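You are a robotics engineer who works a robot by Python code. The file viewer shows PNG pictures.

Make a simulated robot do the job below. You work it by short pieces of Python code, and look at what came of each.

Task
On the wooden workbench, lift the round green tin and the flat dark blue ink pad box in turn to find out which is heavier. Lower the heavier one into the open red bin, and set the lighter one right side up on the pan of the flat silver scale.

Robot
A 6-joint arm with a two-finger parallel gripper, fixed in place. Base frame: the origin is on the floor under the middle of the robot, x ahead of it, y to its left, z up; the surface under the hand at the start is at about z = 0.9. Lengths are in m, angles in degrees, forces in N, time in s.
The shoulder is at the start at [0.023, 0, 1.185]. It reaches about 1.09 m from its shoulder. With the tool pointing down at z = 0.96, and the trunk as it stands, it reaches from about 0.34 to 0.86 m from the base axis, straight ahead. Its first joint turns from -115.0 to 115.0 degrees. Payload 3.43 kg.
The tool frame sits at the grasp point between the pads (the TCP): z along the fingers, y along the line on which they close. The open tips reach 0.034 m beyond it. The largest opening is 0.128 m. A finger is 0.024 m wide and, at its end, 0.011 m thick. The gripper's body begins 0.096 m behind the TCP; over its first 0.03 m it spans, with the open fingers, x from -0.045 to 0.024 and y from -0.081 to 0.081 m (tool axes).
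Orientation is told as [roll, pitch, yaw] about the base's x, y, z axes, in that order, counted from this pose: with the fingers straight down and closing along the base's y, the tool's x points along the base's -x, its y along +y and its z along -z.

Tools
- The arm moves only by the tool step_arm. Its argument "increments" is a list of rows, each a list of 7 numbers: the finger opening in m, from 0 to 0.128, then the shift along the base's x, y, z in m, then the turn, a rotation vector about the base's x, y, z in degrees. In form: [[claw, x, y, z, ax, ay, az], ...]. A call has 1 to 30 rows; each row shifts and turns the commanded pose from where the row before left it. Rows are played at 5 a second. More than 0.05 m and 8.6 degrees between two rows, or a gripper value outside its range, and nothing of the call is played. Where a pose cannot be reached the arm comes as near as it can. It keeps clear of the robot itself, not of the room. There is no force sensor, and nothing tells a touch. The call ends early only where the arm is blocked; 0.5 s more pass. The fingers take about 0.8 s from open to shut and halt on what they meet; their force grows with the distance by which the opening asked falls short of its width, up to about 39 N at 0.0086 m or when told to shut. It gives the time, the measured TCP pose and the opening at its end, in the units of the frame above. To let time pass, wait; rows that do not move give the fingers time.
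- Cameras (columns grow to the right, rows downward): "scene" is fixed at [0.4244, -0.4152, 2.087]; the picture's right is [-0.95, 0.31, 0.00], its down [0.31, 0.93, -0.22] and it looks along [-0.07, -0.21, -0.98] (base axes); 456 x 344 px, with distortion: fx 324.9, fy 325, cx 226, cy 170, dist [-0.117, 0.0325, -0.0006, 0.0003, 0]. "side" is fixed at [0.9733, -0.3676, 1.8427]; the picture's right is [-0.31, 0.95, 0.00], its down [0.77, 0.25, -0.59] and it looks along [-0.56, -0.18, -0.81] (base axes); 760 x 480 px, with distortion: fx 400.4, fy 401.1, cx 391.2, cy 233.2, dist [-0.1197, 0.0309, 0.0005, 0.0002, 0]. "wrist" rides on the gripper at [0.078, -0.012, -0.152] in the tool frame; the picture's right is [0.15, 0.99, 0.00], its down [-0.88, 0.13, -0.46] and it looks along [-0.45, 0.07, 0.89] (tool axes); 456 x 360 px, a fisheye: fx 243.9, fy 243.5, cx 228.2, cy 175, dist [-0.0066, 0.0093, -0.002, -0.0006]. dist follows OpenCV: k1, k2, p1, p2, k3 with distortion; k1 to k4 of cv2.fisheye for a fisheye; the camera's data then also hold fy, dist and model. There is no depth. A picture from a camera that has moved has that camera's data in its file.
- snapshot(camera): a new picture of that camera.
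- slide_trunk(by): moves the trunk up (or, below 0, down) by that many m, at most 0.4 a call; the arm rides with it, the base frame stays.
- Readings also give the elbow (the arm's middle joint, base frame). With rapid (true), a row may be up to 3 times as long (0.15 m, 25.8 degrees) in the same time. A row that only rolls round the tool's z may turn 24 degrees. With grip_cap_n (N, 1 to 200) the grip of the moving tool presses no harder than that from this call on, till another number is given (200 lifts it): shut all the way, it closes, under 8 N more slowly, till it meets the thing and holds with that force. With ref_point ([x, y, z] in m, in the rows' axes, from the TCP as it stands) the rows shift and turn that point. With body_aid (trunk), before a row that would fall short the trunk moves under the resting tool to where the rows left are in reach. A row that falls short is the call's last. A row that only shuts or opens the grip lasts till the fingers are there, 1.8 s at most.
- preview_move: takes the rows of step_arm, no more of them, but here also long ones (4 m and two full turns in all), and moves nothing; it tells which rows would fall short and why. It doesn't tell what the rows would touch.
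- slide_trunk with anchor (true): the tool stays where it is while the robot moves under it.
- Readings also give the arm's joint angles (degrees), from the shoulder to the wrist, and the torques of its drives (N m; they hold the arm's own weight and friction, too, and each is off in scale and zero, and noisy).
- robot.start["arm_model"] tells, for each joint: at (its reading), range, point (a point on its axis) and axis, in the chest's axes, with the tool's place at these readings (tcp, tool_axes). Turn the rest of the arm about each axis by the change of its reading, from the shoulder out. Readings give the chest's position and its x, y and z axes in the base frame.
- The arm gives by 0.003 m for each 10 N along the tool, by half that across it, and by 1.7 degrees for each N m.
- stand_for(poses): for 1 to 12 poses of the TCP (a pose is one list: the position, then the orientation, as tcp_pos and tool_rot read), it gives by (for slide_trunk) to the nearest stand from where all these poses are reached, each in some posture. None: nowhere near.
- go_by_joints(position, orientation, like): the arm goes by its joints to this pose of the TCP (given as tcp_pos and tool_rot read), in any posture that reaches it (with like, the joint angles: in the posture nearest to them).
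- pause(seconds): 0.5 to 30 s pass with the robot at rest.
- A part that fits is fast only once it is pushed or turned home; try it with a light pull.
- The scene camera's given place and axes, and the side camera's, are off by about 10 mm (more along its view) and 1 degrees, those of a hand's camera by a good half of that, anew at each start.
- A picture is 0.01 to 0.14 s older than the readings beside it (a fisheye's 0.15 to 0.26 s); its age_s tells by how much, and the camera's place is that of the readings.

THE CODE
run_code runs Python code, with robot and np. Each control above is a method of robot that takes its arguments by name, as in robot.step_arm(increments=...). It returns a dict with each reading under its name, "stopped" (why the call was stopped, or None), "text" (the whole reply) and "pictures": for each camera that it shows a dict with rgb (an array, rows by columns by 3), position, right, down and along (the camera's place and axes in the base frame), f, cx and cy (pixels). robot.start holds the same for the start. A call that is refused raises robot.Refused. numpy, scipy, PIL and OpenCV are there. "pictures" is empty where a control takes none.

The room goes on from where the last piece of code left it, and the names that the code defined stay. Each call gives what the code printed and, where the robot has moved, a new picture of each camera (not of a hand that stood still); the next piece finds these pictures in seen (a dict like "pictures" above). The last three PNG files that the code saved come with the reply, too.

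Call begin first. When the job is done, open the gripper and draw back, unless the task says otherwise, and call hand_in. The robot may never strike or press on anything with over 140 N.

Request:
begin()

```text
The code runs in /workdir/runs/start0.
clock: 0.0
tcp_pos: [0.008, -0.568, 1.2938]
tool_rot: [0.0, 0.0, 0.0]
gripper_width: 0.1277
joint angles: [91.6, 14.8, 0.0, 85.7, 0.0, 79.5, -91.6]
joint torques: [-1.95, -20.14, 0.25, -11.8, -0.22, -0.09, -0.15]
elbow: [0.0198, -0.1463, 1.5823]
trunk travel left (down, up): [-0.7, 0.09]
chest position: [0.0226, -0.0004, 1.1854]
chest axes: [[1.0, 0.0004, 0.0], [-0.0004, 1.0, 0.0001], [0.0, -0.0001, 1.0]]
at 0 s; pictures: scene, wrist, side
```

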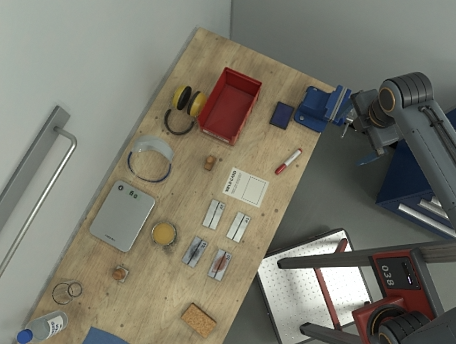

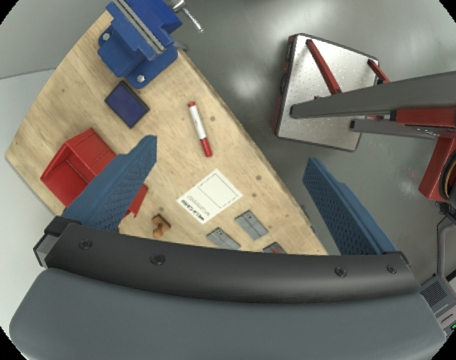

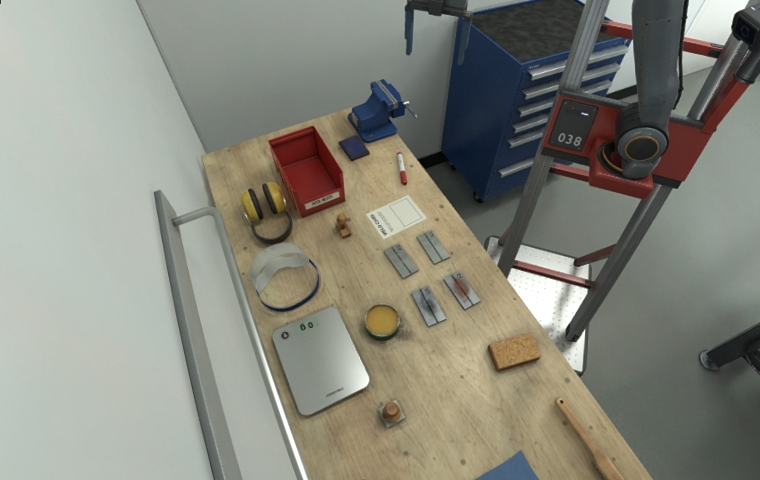

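```python
import cv2, pprint
from PIL import Image
s=robot.start
for k,v in s.items():
    if k!='pictures': print(k, v)
for k,p in s['pictures'].items():
    print(k,{a:b for a,b in p.items() if a!='rgb'})
def up(img,name,box=None,sc=3):
    if box is not None:
        x0,y0,x1,y1=box; img=img[y0:y1,x0:x1]
    Image.fromarray(cv2.resize(img,None,fx=sc,fy=sc,interpolation=cv2.INTER_CUBIC)).save(name)
up(s['pictures']['scene']['rgb'],'a.png',sc=3)
up(s['pictures']['side']['rgb'],'b.png',(200,60,560,440),sc=3)
up(s['pictures']['wrist']['rgb'],'c.png',sc=3)
```

```text
stopped None
text clock: 0.0
tcp_pos: [0.008, -0.568, 1.2938]
tool_rot: [0.0, 0.0, 0.0]
gripper_width: 0.1277
joint angles: [91.6, 14.8, 0.0, 85.7, 0.0, 79.5, -91.6]
joint torques: [-1.95, -20.14, 0.25, -11.8, -0.22, -0.09, -0.15]
elbow: [0.0198, -0.1463, 1.5823]
trunk travel left (down, up): [-0.7, 0.09]
chest position: [0.0226, -0.0004, 1.1854]
chest axes: [[1.0, 0.0004, 0.0], [-0.0004, 1.0, 0.0001], [0.0, -0.0001, 1.0]]
clock 0.0
tcp_pos [0.008, -0.568, 1.2938]
tool_rot [0.0, 0.0, 0.0]
gripper_width 0.1277
joint angles [91.6, 14.8, 0.0, 85.7, 0.0, 79.5, -91.6]
joint torques [-1.95, -20.14, 0.25, -11.8, -0.22, -0.09, -0.15]
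elbow [0.0198, -0.1463, 1.5823]
trunk travel left (down, up) [-0.7, 0.09]
chest position [0.0226, -0.0004, 1.1854]
chest axes [[1.0, 0.0004, 0.0], [-0.0004, 1.0, 0.0001], [0.0, -0.0001, 1.0]]
arm_model {'at': [91.59, 14.82, 0.0, 85.67, 0.0, 79.52, -91.61], 'range': [[-112.0, 112.0], [-18.0, 155.0], [0.0, 0.0], [2.0, 147.0], [-164.0, 164.0], [-115.0, 115.0], [-172.0, 172.0]], 'point': [[0.0, 0.0001, -0.0999], [0.0, 0.0001, 0.0001], [-0.0008, -0.0321, 0.1219], [-0.004, -0.1469, 0.3956], [-0.0079, -0.2865, 0.4115], [-0.0157, -0.5672, 0.3596], [-0.0157, -0.5672, 0.2896]], 'axis': [[0.0, -0.0001, -1.0], [0.9996, -0.0277, 0.0], [0.0, 0.0, 0.0], [0.9996, -0.0277, 0.0], [-0.0273, -0.9829, -0.1819], [0.9996, -0.0277, -0.0001], [-0.0001, -0.0001, -1.0]], 'slides': [False, False, False, False, False, False, False], 'tcp': [-0.0157, -0.5672, 0.1086], 'tool_axes': [[-1.0, -0.0004, 0.0001], [-0.0004, 1.0, -0.0001], [-0.0001, -0.0001, -1.0]]}
scene {'position': array([ 0.4244, -0.4152,  2.087 ]), 'right': array([-0.9494,  0.3141,  0.    ]), 'down': array([ 0.3066,  0.9266, -0.2177]), 'along': array([-0.0684, -0.2067, -0.976 ]), 'f': 324.9, 'cx': 226.0, 'cy': 170.0, 'fy': 325.0, 'dist': array([-0.117 ,  0.0325, -0.0006,  0.0003,  0.    ]), 'model': 'radial', 'age_s': 0.033}
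wrist {'position': array([-0.0697, -0.5788,  1.4463]), 'right': array([-1.481e-01,  9.890e-01,  6.000e-04]), 'down': array([0.8806, 0.1316, 0.455 ]), 'along': array([ 0.4499,  0.068 , -0.8904]), 'f': 243.9, 'cx': 228.2, 'cy': 175.0, 'fy': 243.5, 'dist': array([-0.0066,  0.0093, -0.002 , -0.0006]), 'model': 'fisheye', 'age_s': 0.202}
side {'position': array([ 0.9733, -0.3676,  1.8427]), 'right': array([-0.3093,  0.951 ,  0.    ]), 'down': array([ 0.7677,  0.2497, -0.5902]), 'along': array([-0.5612, -0.1825, -0.8073]), 'f': 400.4, 'cx': 391.2, 'cy': 233.2, 'fy': 401.1, 'dist': array([-0.1197,  0.0309,  0.0005,  0.0002,  0.    ]), 'model': 'radial', 'age_s': 0.016}
at 0 s; pictures: a.png, b.png, c.png
```

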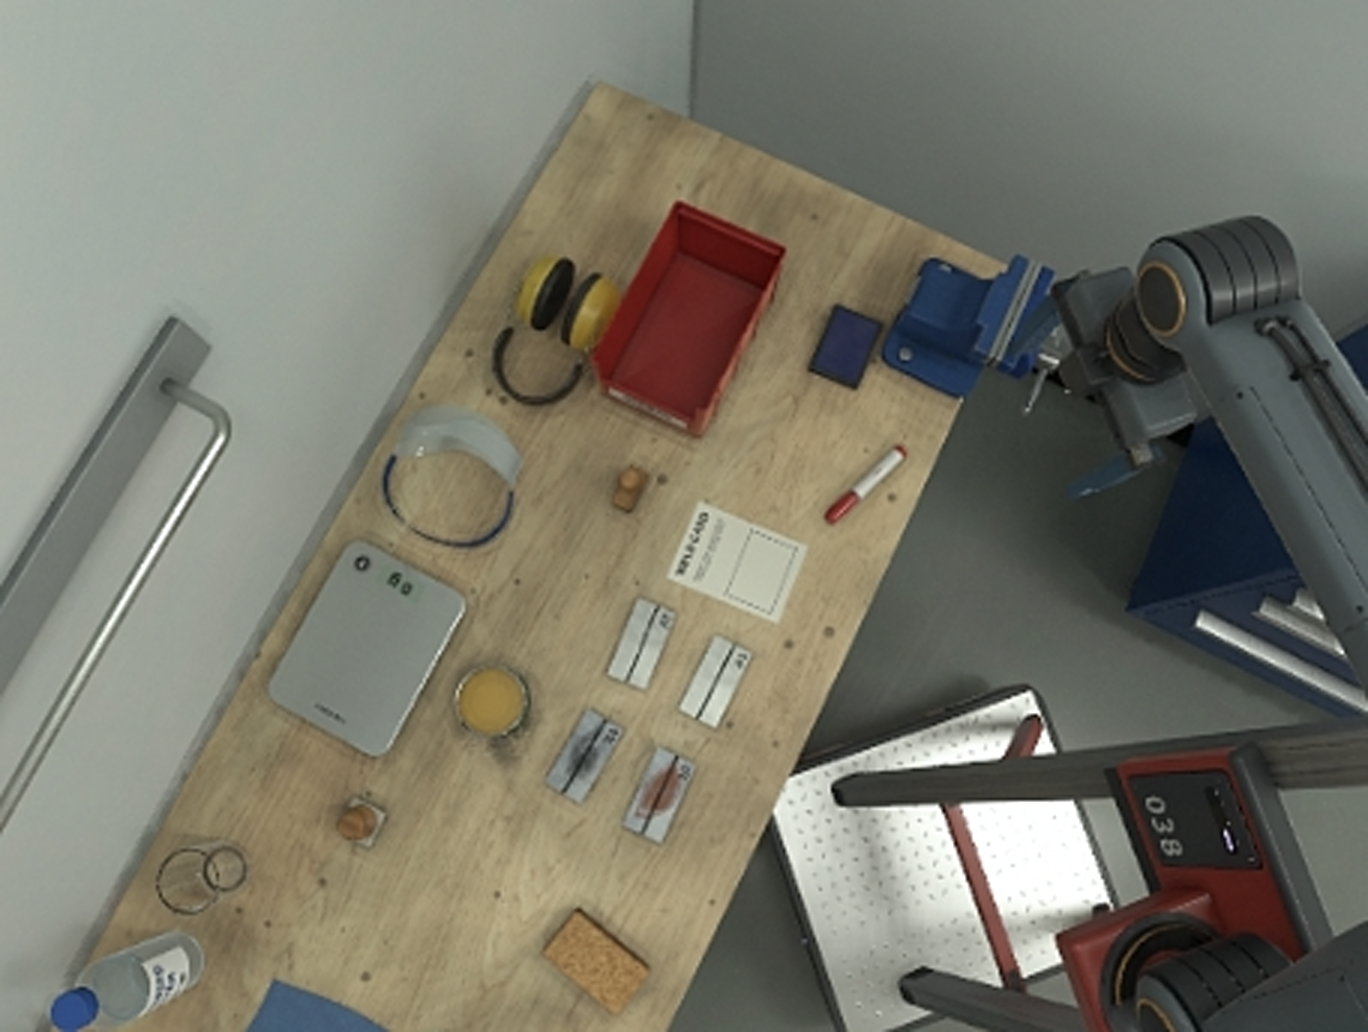

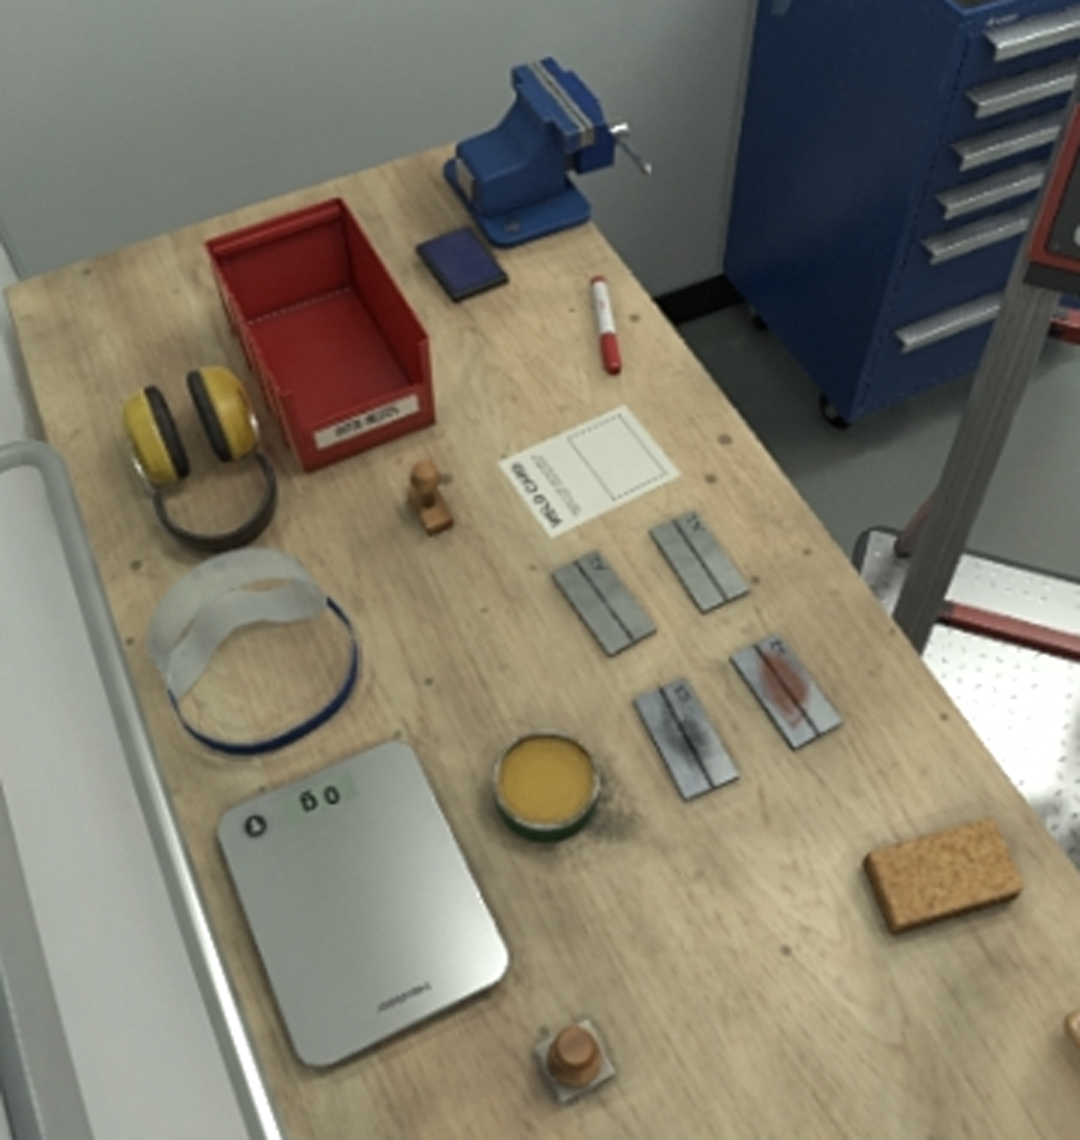

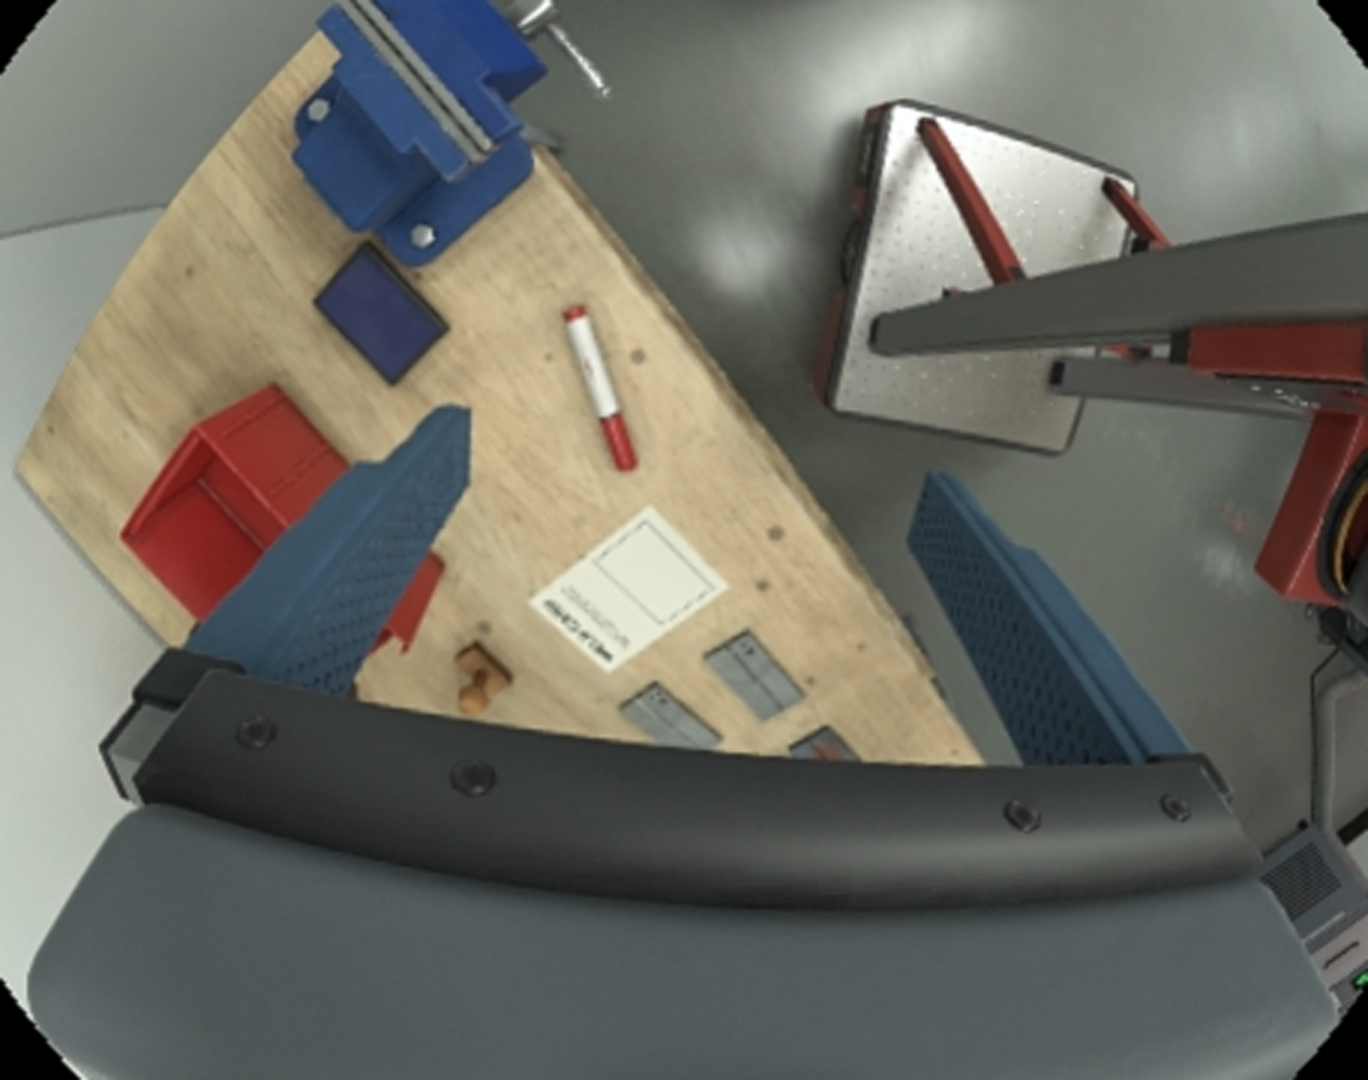

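```python
def K(p): return np.array([[p['f'],0,p['cx']],[0,p['fy'],p['cy']],[0,0,1.]])
def Rc(p): return np.stack([p['right'],p['down'],p['along']],1)
def ray(p,u,v):
    pt=np.array([[[u,v]]],float)
    if p['model']=='fisheye': n=cv2.fisheye.undistortPoints(pt,K(p),np.array(p['dist']))[0,0]
    else: n=cv2.undistortPointsIter(pt,K(p),np.array(p['dist']),None,None,(3,100,1e-9))[0,0]
    d=Rc(p)@np.array([n[0],n[1],1.]); return np.array(p['position']),d/np.linalg.norm(d)
def onz(p,u,v,z):
    o,d=ray(p,u,v); return o+d*(z-o[2])/d[2]
def proj(p,X):
    X=np.atleast_2d(np.array(X,float)); c=(X-p['position'])@Rc(p)
    if p['model']=='fisheye': r,_=cv2.fisheye.projectPoints(c[None],np.zeros(3),np.zeros(3),K(p),np.array(p['dist']))
    else: r,_=cv2.projectPoints(c,np.zeros(3),np.zeros(3),K(p),np.array(p['dist']))
    return r.reshape(-1,2)
def tri(obs):
    A=np.zeros((3,3));b=np.zeros(3);rs=[ray(*o) for o in obs]
    for o,d in rs:
        M=np.eye(3)-np.outer(d,d);A+=M;b+=M@o
    X=np.linalg.solve(A,b)
    return X,[round(float(np.linalg.norm(np.cross(X-o,d))),4) for o,d in rs]
np.set_printoptions(precision=4,suppress=True)
P0=s['pictures'];sc,sd,wr=P0['scene'],P0['side'],P0['wrist']
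f3=lambda u,v:((u+.5)/3-.5,(v+.5)/3-.5)
fs=lambda u,v:((u+.5)/3-.5+200,(v+.5)/3-.5+60)
pts={'tin':((492,700),(546,780),None),'pad':((846,345),(462,262),(381,311)),
'padA':((836,305),(417,247),(316,299)),'padB':((882,322),(470,228),(369,241)),'padC':((857,387),(508,277),(447,325)),'padD':((809,369),(456,299),(393,383)),
'card1':((702,500),(499,460),(530,602)),'card2':((807,546),(624,405),(651,506)),'card3':((779,621),(680,472),(729,586)),'card4':((667,576),(551,536),(610,671)),
'binA':((680,202),(208,245),(123,538)),'binB':((786,248),(341,199),(273,384)),'binC':((700,435),(434,422),None),'binD':((600,392),(305,470),None),
'scaleBtn':((362,563),(255,826),None),'scaleTxt':((330,714),(405,997),None),'scaleDisp':((400,584),(320,800),None),
'stamp':((632,477),(425,473),(473,700)),'corner':((598,82),(8,288),(17,468)),'vise':((1020,256),(548,58),None)}
for k,(a,b,c) in pts.items():
    o=[(sc,*f3(*a)),(sd,*fs(*b))]
    print(k,*tri(o),end=' | ')
    if c: print(*tri(o+[(wr,*f3(*c))]),onz(wr,*f3(*c),0.9),end='')
    print(' z.9:',onz(*o[0],.9),onz(*o[1],.9))
```

```text
tin [ 0.6152 -0.5082  0.9782] [0.0009, 0.0009] |  z.9: [ 0.6288 -0.5157  0.9   ] [ 0.5828 -0.52    0.9   ]
pad [ 0.0894 -0.7811  0.9823] [0.0004, 0.0004] | [ 0.0563 -0.7966  0.9341] [0.0179, 0.0118, 0.0122] [ 0.0529 -0.8034  0.9   ] z.9: [ 0.0645 -0.8088  0.9   ] [ 0.0048 -0.8203  0.9   ]
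padA [ 0.0828 -0.8347  0.9834] [0.0004, 0.0004] | [ 0.0496 -0.8526  0.9351] [0.0175, 0.0124, 0.012] [ 0.0464 -0.8631  0.9   ] z.9: [ 0.0569 -0.8659  0.9   ] [-0.0037 -0.8806  0.9   ]
padB [ 0.0367 -0.7938  0.9837] [0.0018, 0.0018] | [ 0.0027 -0.8083  0.9379] [0.0177, 0.0109, 0.0126] [-0.003  -0.8164  0.9   ] z.9: [ 0.0075 -0.8246  0.9   ] [-0.0544 -0.8332  0.9   ]
padC [ 0.0957 -0.7268  0.9815] [0.0003, 0.0003] | [ 0.0628 -0.7407  0.9339] [0.018, 0.0112, 0.0112] [ 0.0599 -0.7466  0.9   ] z.9: [ 0.0715 -0.7501  0.9   ] [ 0.0126 -0.7605  0.9   ]
padD [ 0.1427 -0.7667  0.9809] [0.0001, 0.0001] | [ 0.1122 -0.7829  0.9328] [0.0177, 0.0116, 0.0107] [ 0.1123 -0.7915  0.9   ] z.9: [ 0.1222 -0.7925  0.9   ] [ 0.0648 -0.8041  0.9   ]
card1 [ 0.3153 -0.6572  0.9612] [0.0005, 0.0005] | [ 0.298  -0.6652  0.9225] [0.0136, 0.0096, 0.0088] [ 0.3035 -0.6647  0.9   ] z.9: [ 0.3095 -0.6709  0.9   ] [ 0.2696 -0.6768  0.9   ]
card2 [ 0.2165 -0.5644  0.9659] [0.0013, 0.0013] | [ 0.192  -0.5706  0.9219] [0.0163, 0.0102, 0.0095] [ 0.1922 -0.5682  0.9   ] z.9: [ 0.2044 -0.5745  0.9   ] [ 0.1596 -0.5778  0.9   ]
card3 [ 0.2764 -0.4919  0.9612] [0.0016, 0.0016] | [ 0.2564 -0.4949  0.9208] [0.0148, 0.0095, 0.0084] [ 0.2593 -0.4906  0.9   ] z.9: [ 0.2686 -0.4977  0.9   ] [ 0.228  -0.4988  0.9   ]
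card4 [ 0.383  -0.5832  0.9605] [0.0012, 0.0012] | [ 0.3668 -0.5888  0.9185] [0.015, 0.0101, 0.0096] [ 0.3704 -0.5852  0.9   ] z.9: [ 0.381  -0.5935  0.9   ] [ 0.3424 -0.5967  0.9   ]
binA [ 0.2382 -0.9775  1.0782] [0.0019, 0.0019] | [ 0.2198 -0.9961  1.0433] [0.0114, 0.0121, 0.0096] [ 0.3094 -1.1291  0.9   ] z.9: [ 0.2049 -1.0745  0.9   ] [ 0.0665 -1.1225  0.9   ]
binB [ 0.1432 -0.88    1.0838] [0.0006, 0.0006] | [ 0.1032 -0.8922  1.0143] [0.028, 0.0323, 0.0471] [ 0.1231 -0.9077  0.9   ] z.9: [ 0.0915 -0.9644  0.9   ] [-0.058  -1.0049  0.9   ]
binC [ 0.2921 -0.7331  0.9636] [0.0009, 0.0009] |  z.9: [ 0.2848 -0.7521  0.9   ] [ 0.2428 -0.7585  0.9   ]
binD [ 0.3907 -0.8211  0.9726] [0.0002, 0.0002] |  z.9: [ 0.3884 -0.8473  0.9   ] [ 0.3421 -0.8591  0.9   ]
scaleBtn [ 0.7193 -0.7088  0.9709] [0.0002, 0.0002] |  z.9: [ 0.7381 -0.7277  0.9   ] [ 0.6986 -0.7363  0.9   ]
scaleTxt [ 0.8008 -0.551   0.9678] [0.0005, 0.0005] |  z.9: [ 0.8237 -0.5597  0.9   ] [ 0.7873 -0.5648  0.9   ]
scaleDisp [ 0.6828 -0.6709  0.9689] [0.0005, 0.0005] |  z.9: [ 0.6988 -0.6872  0.9   ] [ 0.6598 -0.6943  0.9   ]
stamp [ 0.3874 -0.6972  1.0123] [0.0001, 0.0001] | [ 0.3738 -0.7058  0.9767] [0.0125, 0.0099, 0.009] [ 0.4336 -0.7202  0.9   ] z.9: [ 0.3836 -0.7267  0.9   ] [ 0.3082 -0.7417  0.9   ]
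corner [ 0.266  -1.2385  0.9777] [0.0012, 0.0012] | [ 0.2422 -1.2766  0.9261] [0.016, 0.0152, 0.0123] [ 0.245  -1.2942  0.9   ] z.9: [ 0.2546 -1.2945  0.9   ] [ 0.2023 -1.3185  0.9   ]
vise [-0.0854 -0.7559  1.1316] [0.0145, 0.0145] |  z.9: [-0.2089 -0.8574  0.9   ] [-0.4253 -0.8613  0.9   ]
at 0 s; pictures: none, as the robot has not moved
```

```python
from scipy.spatial.transform import Rotation as Rot
R0=np.diag([-1.,1,-1])
def Rrpy(r): return Rot.from_euler('xyz',r,degrees=True).as_matrix()@R0
def Rt(yaw,tilt=0): # tilt>0: fingers lean toward heading yaw
    return Rrpy([0,-tilt,yaw])
last=dict(s); claw=0.128
def rows_to(p0,Ra,p,Rb,c,step=0.03,astep=6):
    dp=np.array(p)-p0; rv=Rot.from_matrix(Rb@Ra.T).as_rotvec(degrees=True)
    n=int(max(1,np.ceil(np.linalg.norm(dp)/step),np.ceil(np.linalg.norm(rv)/astep)))
    return [[c,*(dp/n).tolist(),*(rv/n).tolist()]]*n
def show(r): print('t',r['clock'],'tcp',r['tcp_pos'],r['tool_rot'],'w',r['gripper_width'],'q',r['joint angles'],'tq',r['joint torques'],'stop',r['stopped'])
def move(p,R=None,c=None,step=0.03,astep=6,quiet=False,**kw):
    global last,claw
    if c is not None: claw=c
    p0=np.array(last['tcp_pos']);Ra=Rrpy(last['tool_rot'])
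    if R is None: R=Ra
    rows=rows_to(p0,Ra,p,R,claw,step,astep)
    for i in range(0,len(rows),30):
        r=robot.step_arm(increments=rows[i:i+30],**kw); last=r
        if r['stopped']: print('STOPPED',r['text']); break
    if not quiet: show(r)
    return r
def prev(p,R):
    p0=np.array(last['tcp_pos']);Ra=Rrpy(last['tool_rot'])
    r=robot.preview_move(increments=rows_to(p0,Ra,p,R,claw,0.2,30)); print(r['text'])
views=[]
def grab(name):
    d={'name':name,'tcp':np.array(last['tcp_pos']),'R':Rrpy(last['tool_rot'])}
    for c in ['wrist','scene','side']:
        d[c]=robot.snapshot(camera=c)['pictures'][c]
    views.append(d); return d
views.append({'name':'start','tcp':np.array(s['tcp_pos']),'R':Rrpy(s['tool_rot']),**P0})
prev([0.1,-0.72,1.2],Rt(-80))
r=move([0.1,-0.72,1.2],Rt(-80)); print(r['text']); print(r.keys(), r['pictures'].keys())
d=grab('v1'); up(d['wrist']['rgb'],'a.png')
```

```text
every row is in reach
t 3.2 tcp [0.1002, -0.7191, 1.1989] [-0.3, 0.3, -80.2] w 0.1277 q [83.8, 40.5, 0.0, 58.7, -0.2, 81.0, -3.6] tq [-2.04, -30.37, 0.11, -11.82, -0.07, -0.04, -0.24] stop None
clock: 3.2
tcp_pos: [0.1002, -0.7191, 1.1989]
tool_rot: [-0.3, 0.3, -80.2]
gripper_width: 0.1277
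joint angles: [83.8, 40.5, 0.0, 58.7, -0.2, 81.0, -3.6]
joint torques: [-2.04, -30.37, 0.11, -11.82, -0.07, -0.04, -0.24]
elbow: [0.0543, -0.3017, 1.4742]
joints allow a turn about the tool's z of: [170.0, -160.0]
trunk travel left (down, up): [-0.7, 0.09]
chest position: [0.0226, -0.0006, 1.1854]
chest axes: [[1.0, 0.0, 0.0001], [0.0, 1.0, 0.0002], [-0.0001, -0.0002, 1.0]]
dict_keys(['stopped', 'text', 'clock', 'tcp_pos', 'tool_rot', 'gripper_width', 'joint angles', 'joint torques', 'elbow', "joints allow a turn about the tool's z of", 'trunk travel left (down, up)', 'chest position', 'chest axes', 'pictures']) dict_keys([])
at 3 s; pictures: scene, wrist, side, a.png
```

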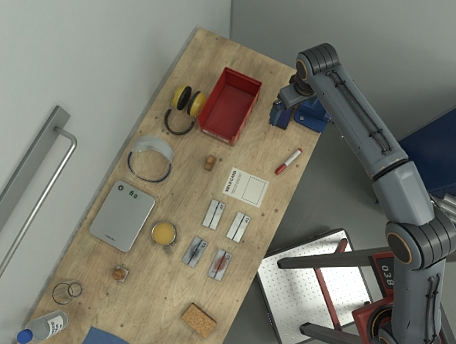

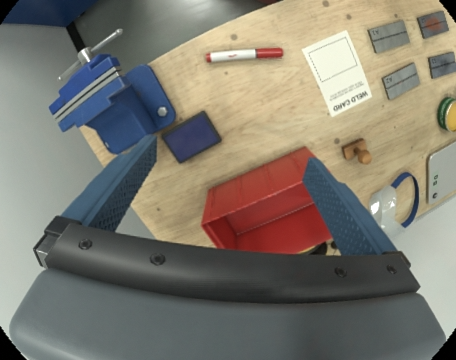

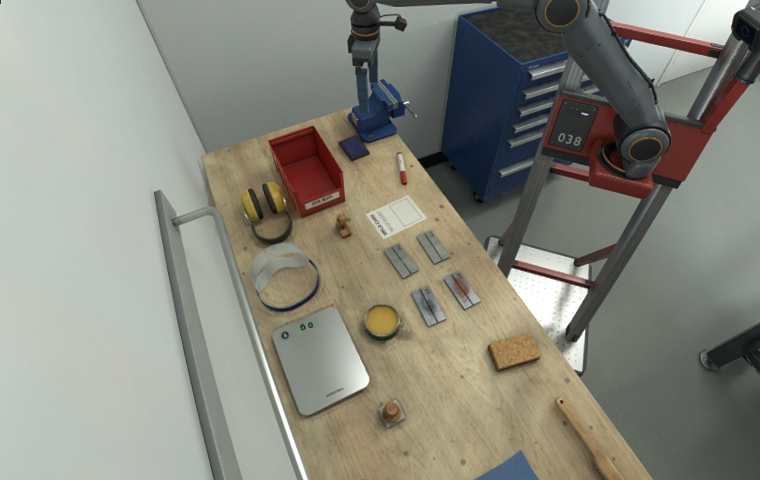

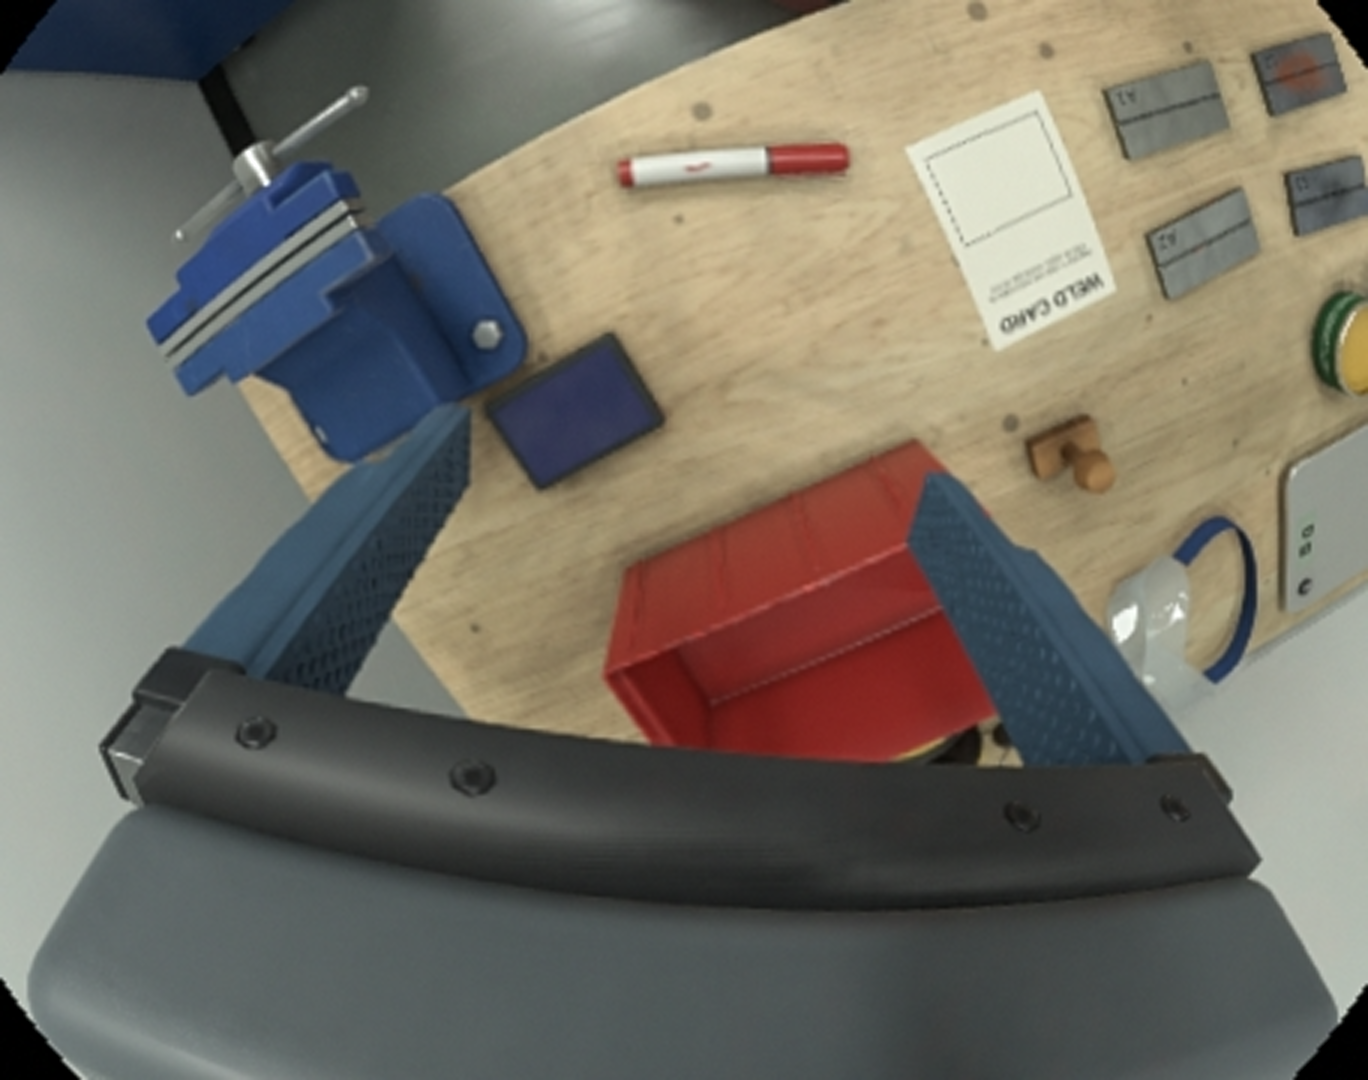

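```python
r=move([0.3,-0.62,1.13],Rt(-60,0)); d=grab('v2'); up(d['wrist']['rgb'],'a.png')
r=move([0.55,-0.50,1.12],Rt(-40,0)); d=grab('v3'); up(d['wrist']['rgb'],'b.png')
r=move([0.52,-0.50,1.12],Rt(50,0)); d=grab('v4'); up(d['wrist']['rgb'],'c.png')
```

```text
t 5.3 tcp [0.2985, -0.6213, 1.1306] [0.1, -0.3, -59.8] w 0.1277 q [66.1, 35.0, 0.0, 77.6, 0.2, 67.1, -6.4] tq [-2.26, -27.08, -0.06, -10.63, -0.05, -0.13, -0.21] stop None
t 7.8 tcp [0.5506, -0.5003, 1.1191] [-0.1, 0.0, -40.3] w 0.1277 q [43.5, 43.0, 0.0, 65.5, 0.0, 71.6, -3.1] tq [-2.01, -31.09, 0.02, -11.26, -0.09, -0.09, -0.27] stop None
t 11.4 tcp [0.5206, -0.5001, 1.1204] [0.3, -0.1, 50.4] w 0.1277 q [45.1, 39.7, 0.0, 71.1, 0.1, 69.5, -95.6] tq [-2.07, -29.94, 0.3, -11.73, -0.19, 0.15, -0.07] stop None
at 11 s; pictures: scene, wrist, side, a.png, b.png, c.png
```

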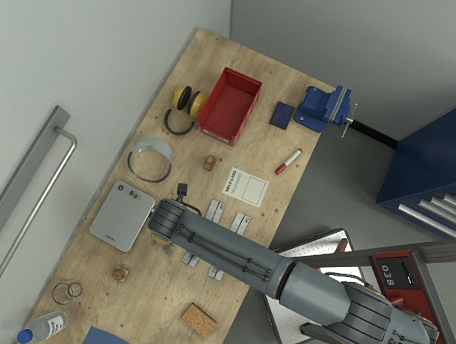

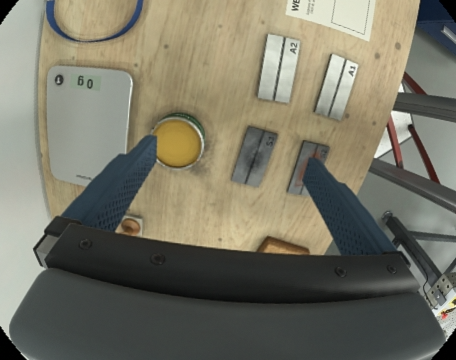

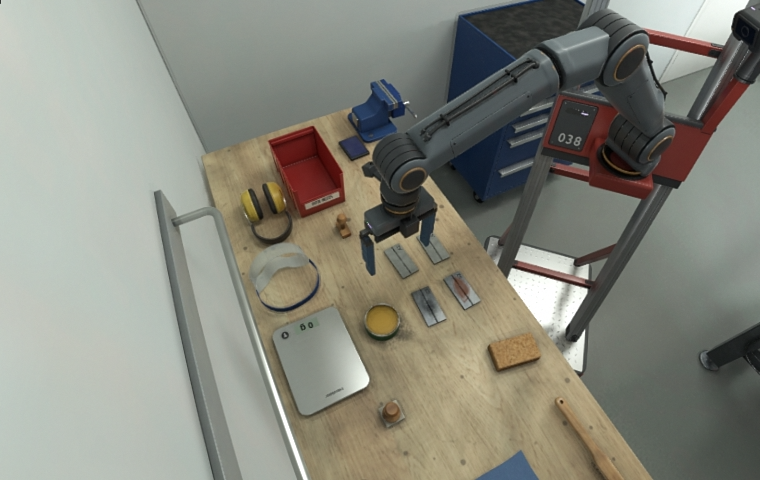

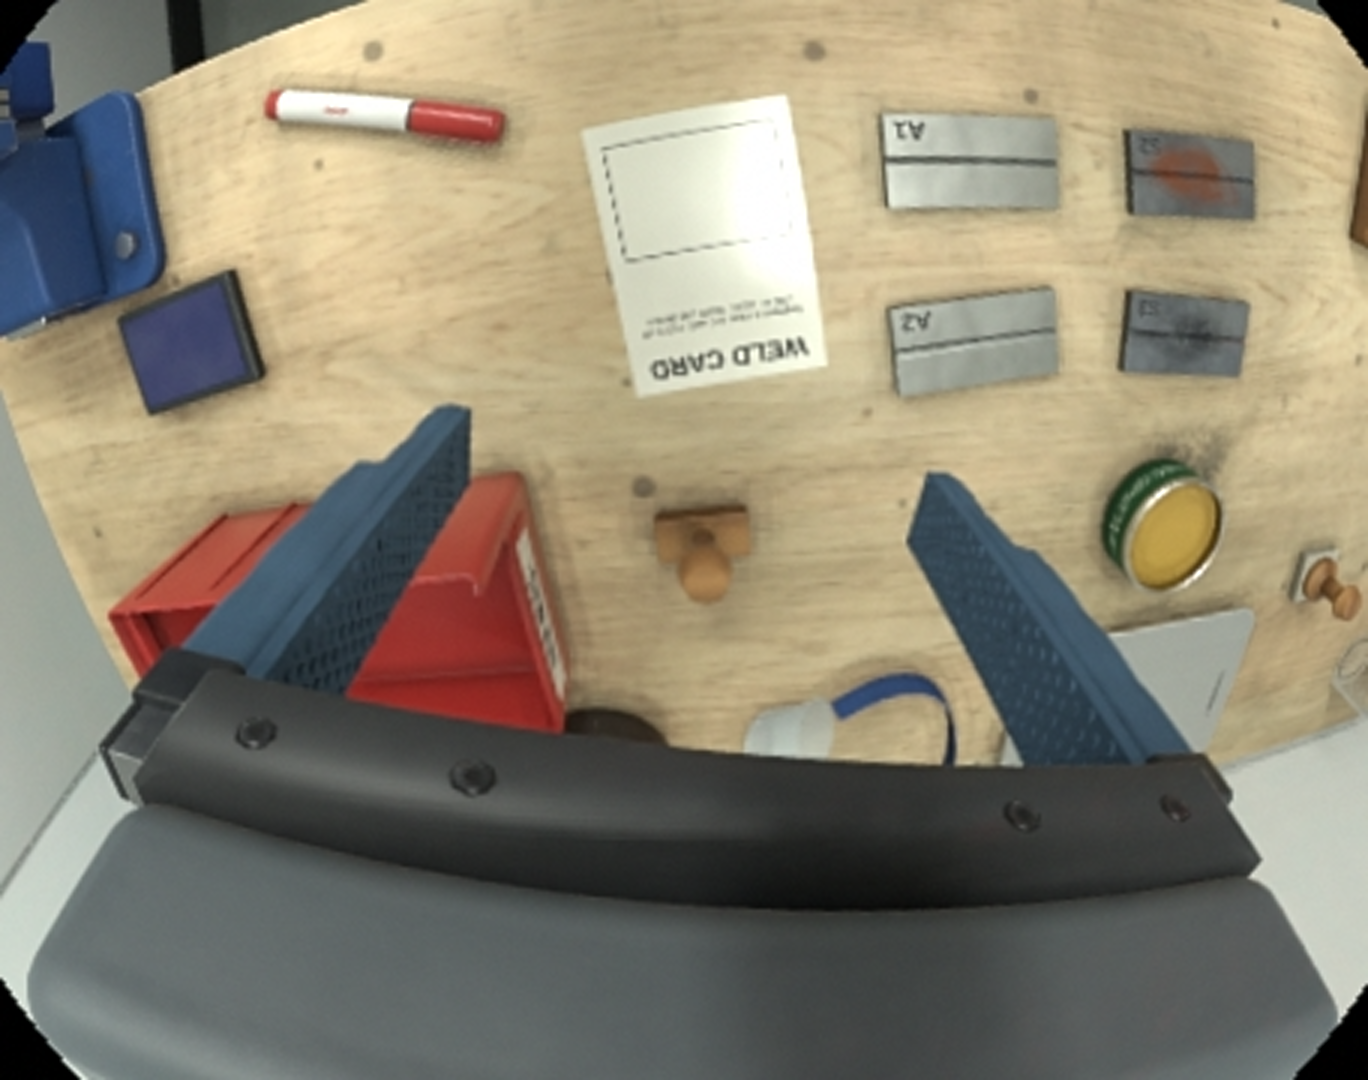

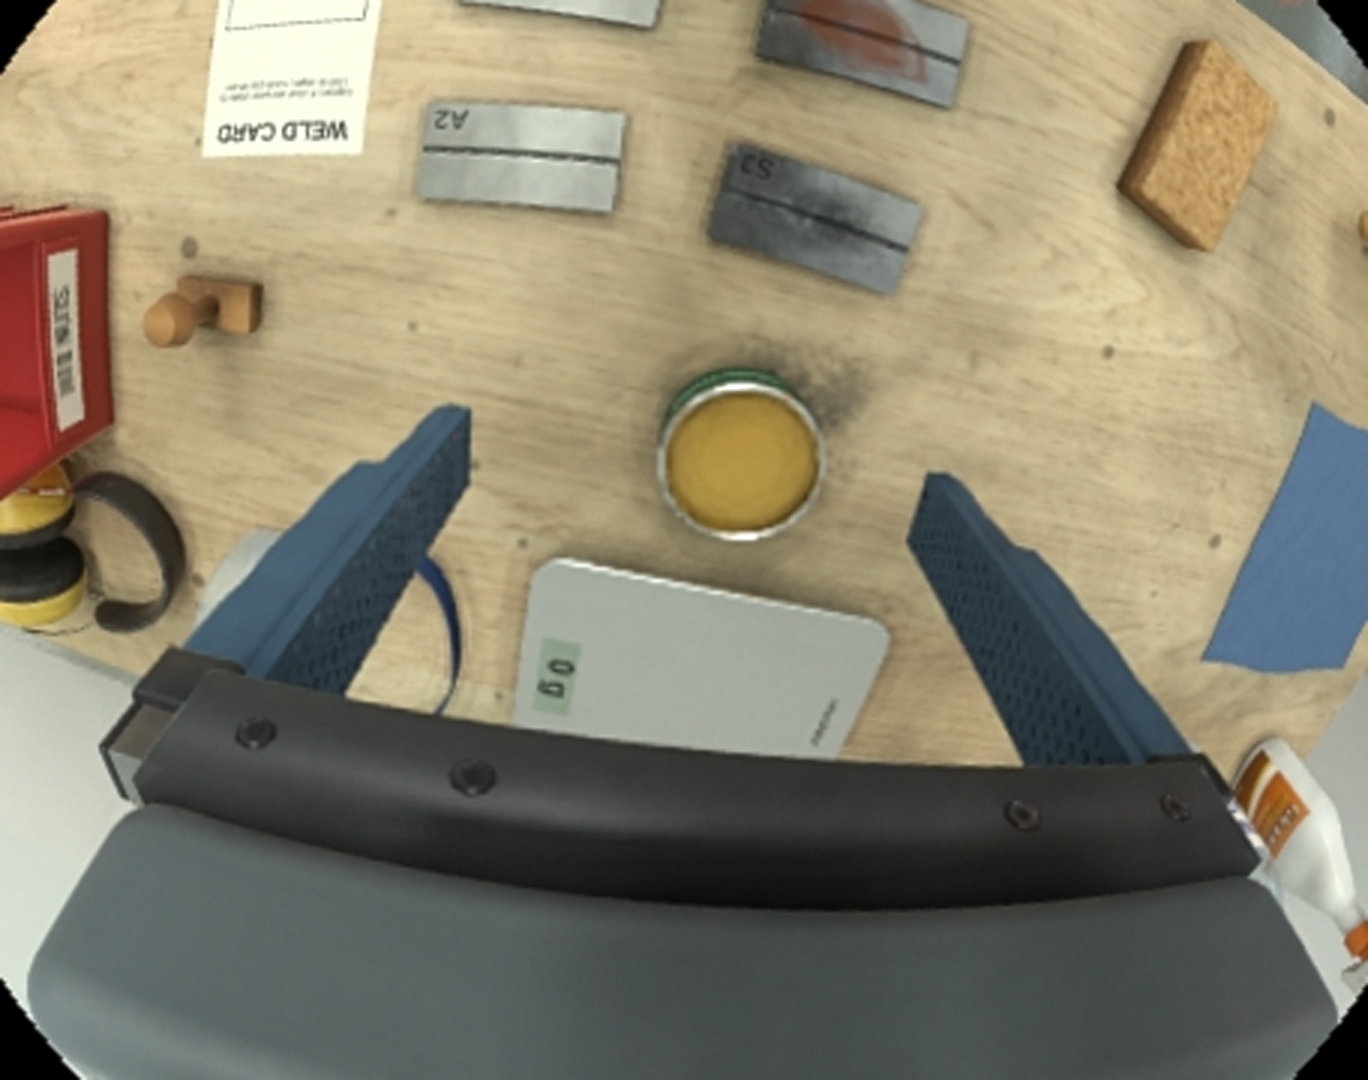

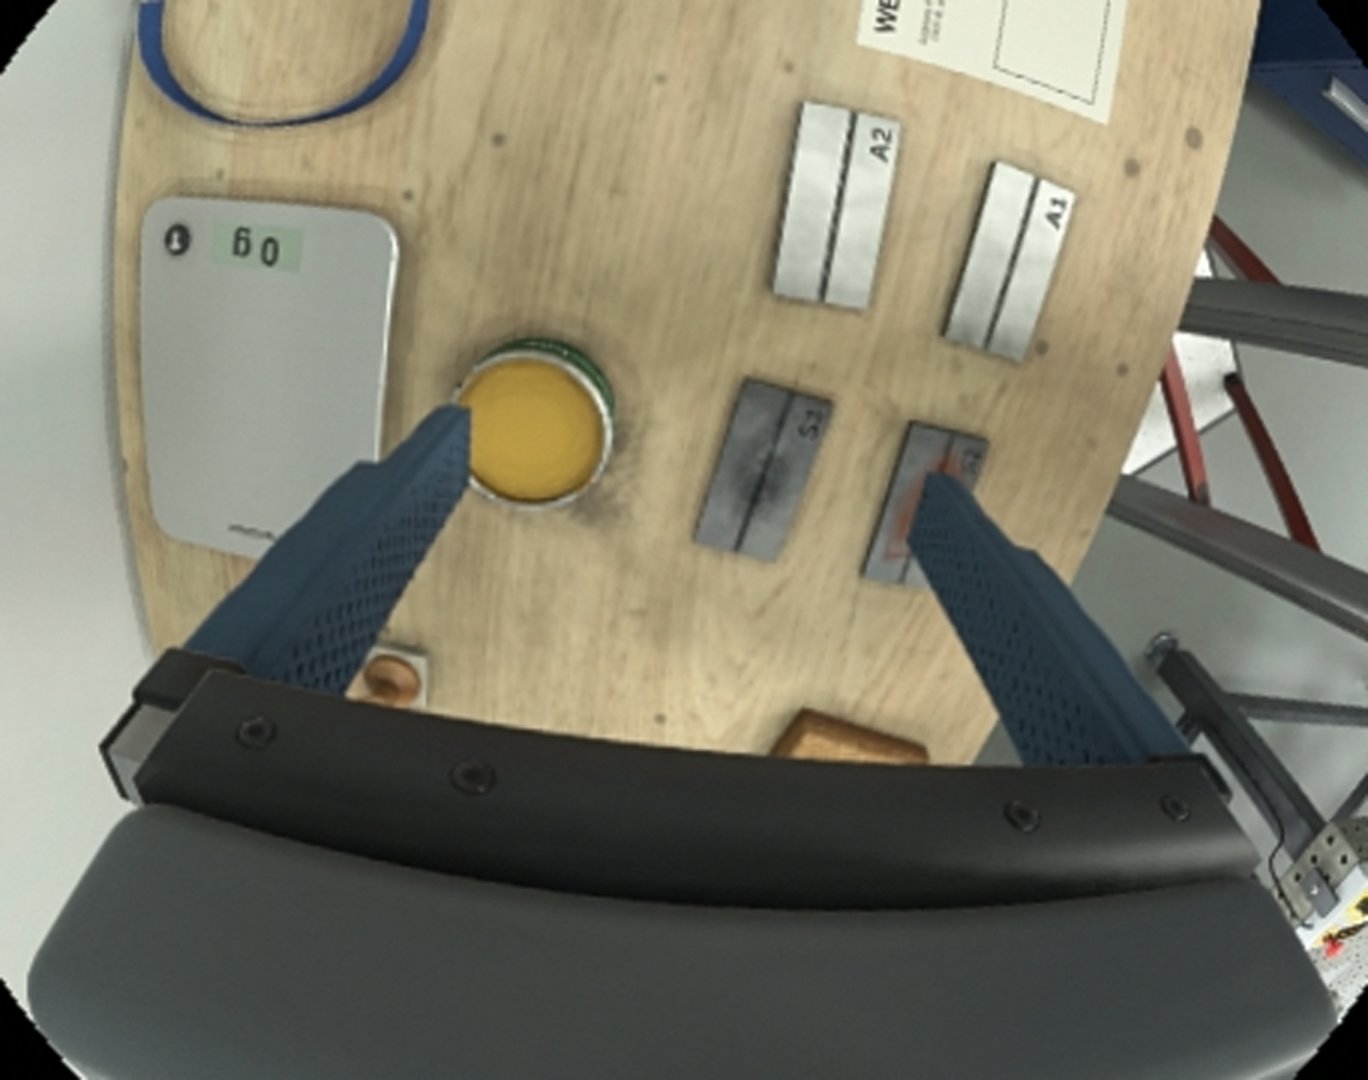

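```python
from scipy.optimize import least_squares
OB={
'card1':{0:(530,602),1:(997,350),2:(637,397),3:(202,157),'sc':(702,500),'sd':(499,460)},
'card2':{0:(651,506),1:(906,147),2:(582,129),'sc':(807,546),'sd':(624,405)},
'card3':{0:(729,586),1:(1040,91),2:(786,95),4:(1107,124),'sc':(779,621),'sd':(680,472)},
'card4':{0:(610,671),1:(1116,289),2:(827,365),3:(362,153),4:(857,44),'sc':(667,576),'sd':(551,536)},
'k1':{0:(638,356),1:(702,111),2:(373,50),'sc':(892,497),'sd':(635,317)},
'k2':{0:(549,357),1:(679,219),2:(319,164)},
'k3':{0:(484,627),1:(1011,423),2:(643,487),3:(190,247),'sc':(662,480),'sd':(447,479)},
'k4':{0:(776,533),1:(977,11),4:(1194,138),'sc':(829,632),'sd':(725,439)},
'k5':{0:(763,585),1:(1046,50),2:(814,50),4:(1131,167),'sc':(789,645),'sd':(711,479)},
'k6':{0:(810,681),1:(1188,47),2:(1031,96),4:(1042,347),'sc':(730,724),'sd':(755,580)},
'k7':{0:(189,272),1:(475,628),2:(97,531),'sc':(815,216)},
'k8':{3:(1108,352),4:(660,719),'sc':(497,895),'sd':(786,950)},
'k9':{3:(413,326),4:(660,78),1:(1185,381),'sc':(517,579),'sd':(484,610)},
'k10':{3:(523,542),4:(408,195)},
'k11':{3:(475,465),4:(498,140),'sd':(429,681)},
'k12':{3:(391,212),4:(789,67),2:(867,412),1:(1150,318)},
'k13':{3:(1215,541),'sc':(366,976)},
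}
def adj(p,x):
    q=dict(p);R=Rc(p)
    U,_,Vt=np.linalg.svd(R);R=U@Vt
    q['position']=np.array(p['position'])+R@x[:3]
    R=R@Rot.from_rotvec(x[3:6],degrees=True).as_matrix()
    q['right'],q['down'],q['along']=R.T; return q
names=list(OB)
def cams(x):
    C={i:adj(adj(v['wrist'],x[:6]),x[19+6*i:25+6*i]) for i,v in enumerate(views[:5])}
    C['sc']=adj(sc,x[6:12]);C['sd']=adj(sd,x[12:18]);return C
def px(k,uv): return np.array(fs(*uv) if k=='sd' else f3(*uv))
def res(x):
    C=cams(x);r=[]
    for j,n in enumerate(names):
        X=[x[49+2*j],x[50+2*j],x[18]]
        for k,uv in OB[n].items(): r+=list((proj(C[k],X)[0]-px(k,uv))/0.5)
    r+=list(x[:3]/.006)+list(x[3:6]/.6)
    for o in (6,12): r+=list(x[o:o+3]/.012)+list(x[o+3:o+6]/1.)
    for i in range(5): r+=list(x[19+6*i:22+6*i]/.0005)+list(x[22+6*i:25+6*i]/.1)
    return np.array(r)
x0=np.zeros(49+2*len(names));x0[18]=.9
for j,n in enumerate(names):
    k=list(OB[n])[0]; x0[49+2*j:51+2*j]=onz(views[k]['wrist'],*f3(*OB[n][k]),.9)[:2]
sol=least_squares(res,x0,x_scale='jac');xs=sol.x
cov=np.linalg.inv(sol.jac.T@sol.jac)
print('rms',np.sqrt(np.mean(sol.fun**2)),np.abs(sol.fun).max());print(xs[:6],xs[6:12],xs[12:18],'zt',xs[18],np.sqrt(np.diag(cov))[[0,1,2,18]])
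C=cams(xs);ZT=xs[18]
W=lambda p:adj(p,xs[:6]); SC=C['sc'];SD=C['sd']
def T(o): return tri([(C[k],*px(k,uv)) for k,uv in o.items()])
for n,o in {'padA':{0:(316,299),1:(540,490),2:(150,414)},'padB':{0:(369,241),1:(485,406),2:(118,319)},'padC':{0:(447,325),1:(611,335),2:(228,272)},'padD':{0:(393,383),1:(664,418),2:(257,378)},
 'tin':{2:(1172,533),3:(741,461),4:(531,430),'sc':(492,700),'sd':(546,780)},
 'binA':{0:(123,538),'sc':(680,202),'sd':(208,245)},'binB':{0:(196,428),1:(606,676),2:(110,612),'sc':(786,248),'sd':(341,199)},
 'binBbot':{0:(273,384),1:(626,570),2:(224,516)},'binCbot':{0:(444,562),1:(917,440),2:(520,473),3:(107,211)},
 'btn':{1:(1305,586),4:(177,240),'sc':(362,563),'sd':(255,826)},'disp':{3:(557,678),4:(256,247),'sc':(400,584),'sd':(320,800)},'txt':{2:(1216,694),3:(825,722),'sc':(330,714),'sd':(405,997)},
 'bolt':{0:(423,235),1:(487,335),2:(126,245),'sc':(905,354)},'stamp':{0:(473,700),1:(1094,471),2:(706,576),3:(168,322)},
 'viseJaw':{0:(445,182),1:(389,253),'sc':(965,357)},
 }.items(): print(n,*T(o))
# finger tips in tool frame
v=views[1];p=W(v['wrist'])
for t in [(.012,-.064,.034),(-.012,-.064,.034),(.012,.064,.034),(-.012,.064,.034)]:
    print(t,(proj(p,v['tcp']+v['R']@t)+.5)*3-.5)
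```

```text
rms 3.0294446148544703 37.72241294351227
[-0.0068  0.0024 -0.0032  0.4903  0.3863 -0.0202] [ 0.0191 -0.0157  0.013  -0.6509  0.0316 -0.0383] [-0.0096  0.0036  0.0072 -0.8304  0.2885 -0.9285] zt 0.9026019755057214 [0.0011 0.0026 0.0045 0.0052]
padA [ 0.0436 -0.8648  0.9085] [0.0009, 0.0008, 0.0017]
padB [-0.0056 -0.818   0.9111] [0.001, 0.0017, 0.0027]
padC [ 0.0578 -0.7493  0.9065] [0.0008, 0.0012, 0.0007]
padD [ 0.1075 -0.7911  0.9112] [0.001, 0.0027, 0.0019]
tin [ 0.6101 -0.5098  0.9327] [0.0013, 0.0034, 0.0035, 0.009, 0.0034]
binA [ 0.2179 -1.0042  1.0227] [0.0052, 0.0104, 0.0072]
binB [ 0.1146 -0.9068  1.0244] [0.0027, 0.0025, 0.0011, 0.0083, 0.005]
binBbot [ 0.12   -0.9116  0.8965] [0.0034, 0.0022, 0.0023]
binCbot [ 0.2734 -0.7491  0.9016] [0.0016, 0.0011, 0.0009, 0.0008]
btn [ 0.7195 -0.7188  0.9189] [0.0046, 0.0073, 0.0095, 0.0033]
disp [ 0.6812 -0.678   0.92  ] [0.0029, 0.0046, 0.0098, 0.004]
txt [ 0.8017 -0.5541  0.9218] [0.0032, 0.0031, 0.0086, 0.0048]
bolt [-0.0135 -0.7666  0.9211] [0.0022, 0.0014, 0.0023, 0.0051]
stamp [ 0.3787 -0.7103  0.9584] [0.0007, 0.001, 0.0007, 0.0015]
viseJaw [-0.0554 -0.7193  1.0044] [0.0089, 0.0038, 0.0085]
(0.012, -0.064, 0.034) [[477.8755 392.9519]]
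(-0.012, -0.064, 0.034) [[474.3446 471.9005]]
(0.012, 0.064, 0.034) [[923.3335 457.2243]]
(-0.012, 0.064, 0.034) [[901.775  529.9975]]
at 11 s; pictures: none, as the robot has not moved
```

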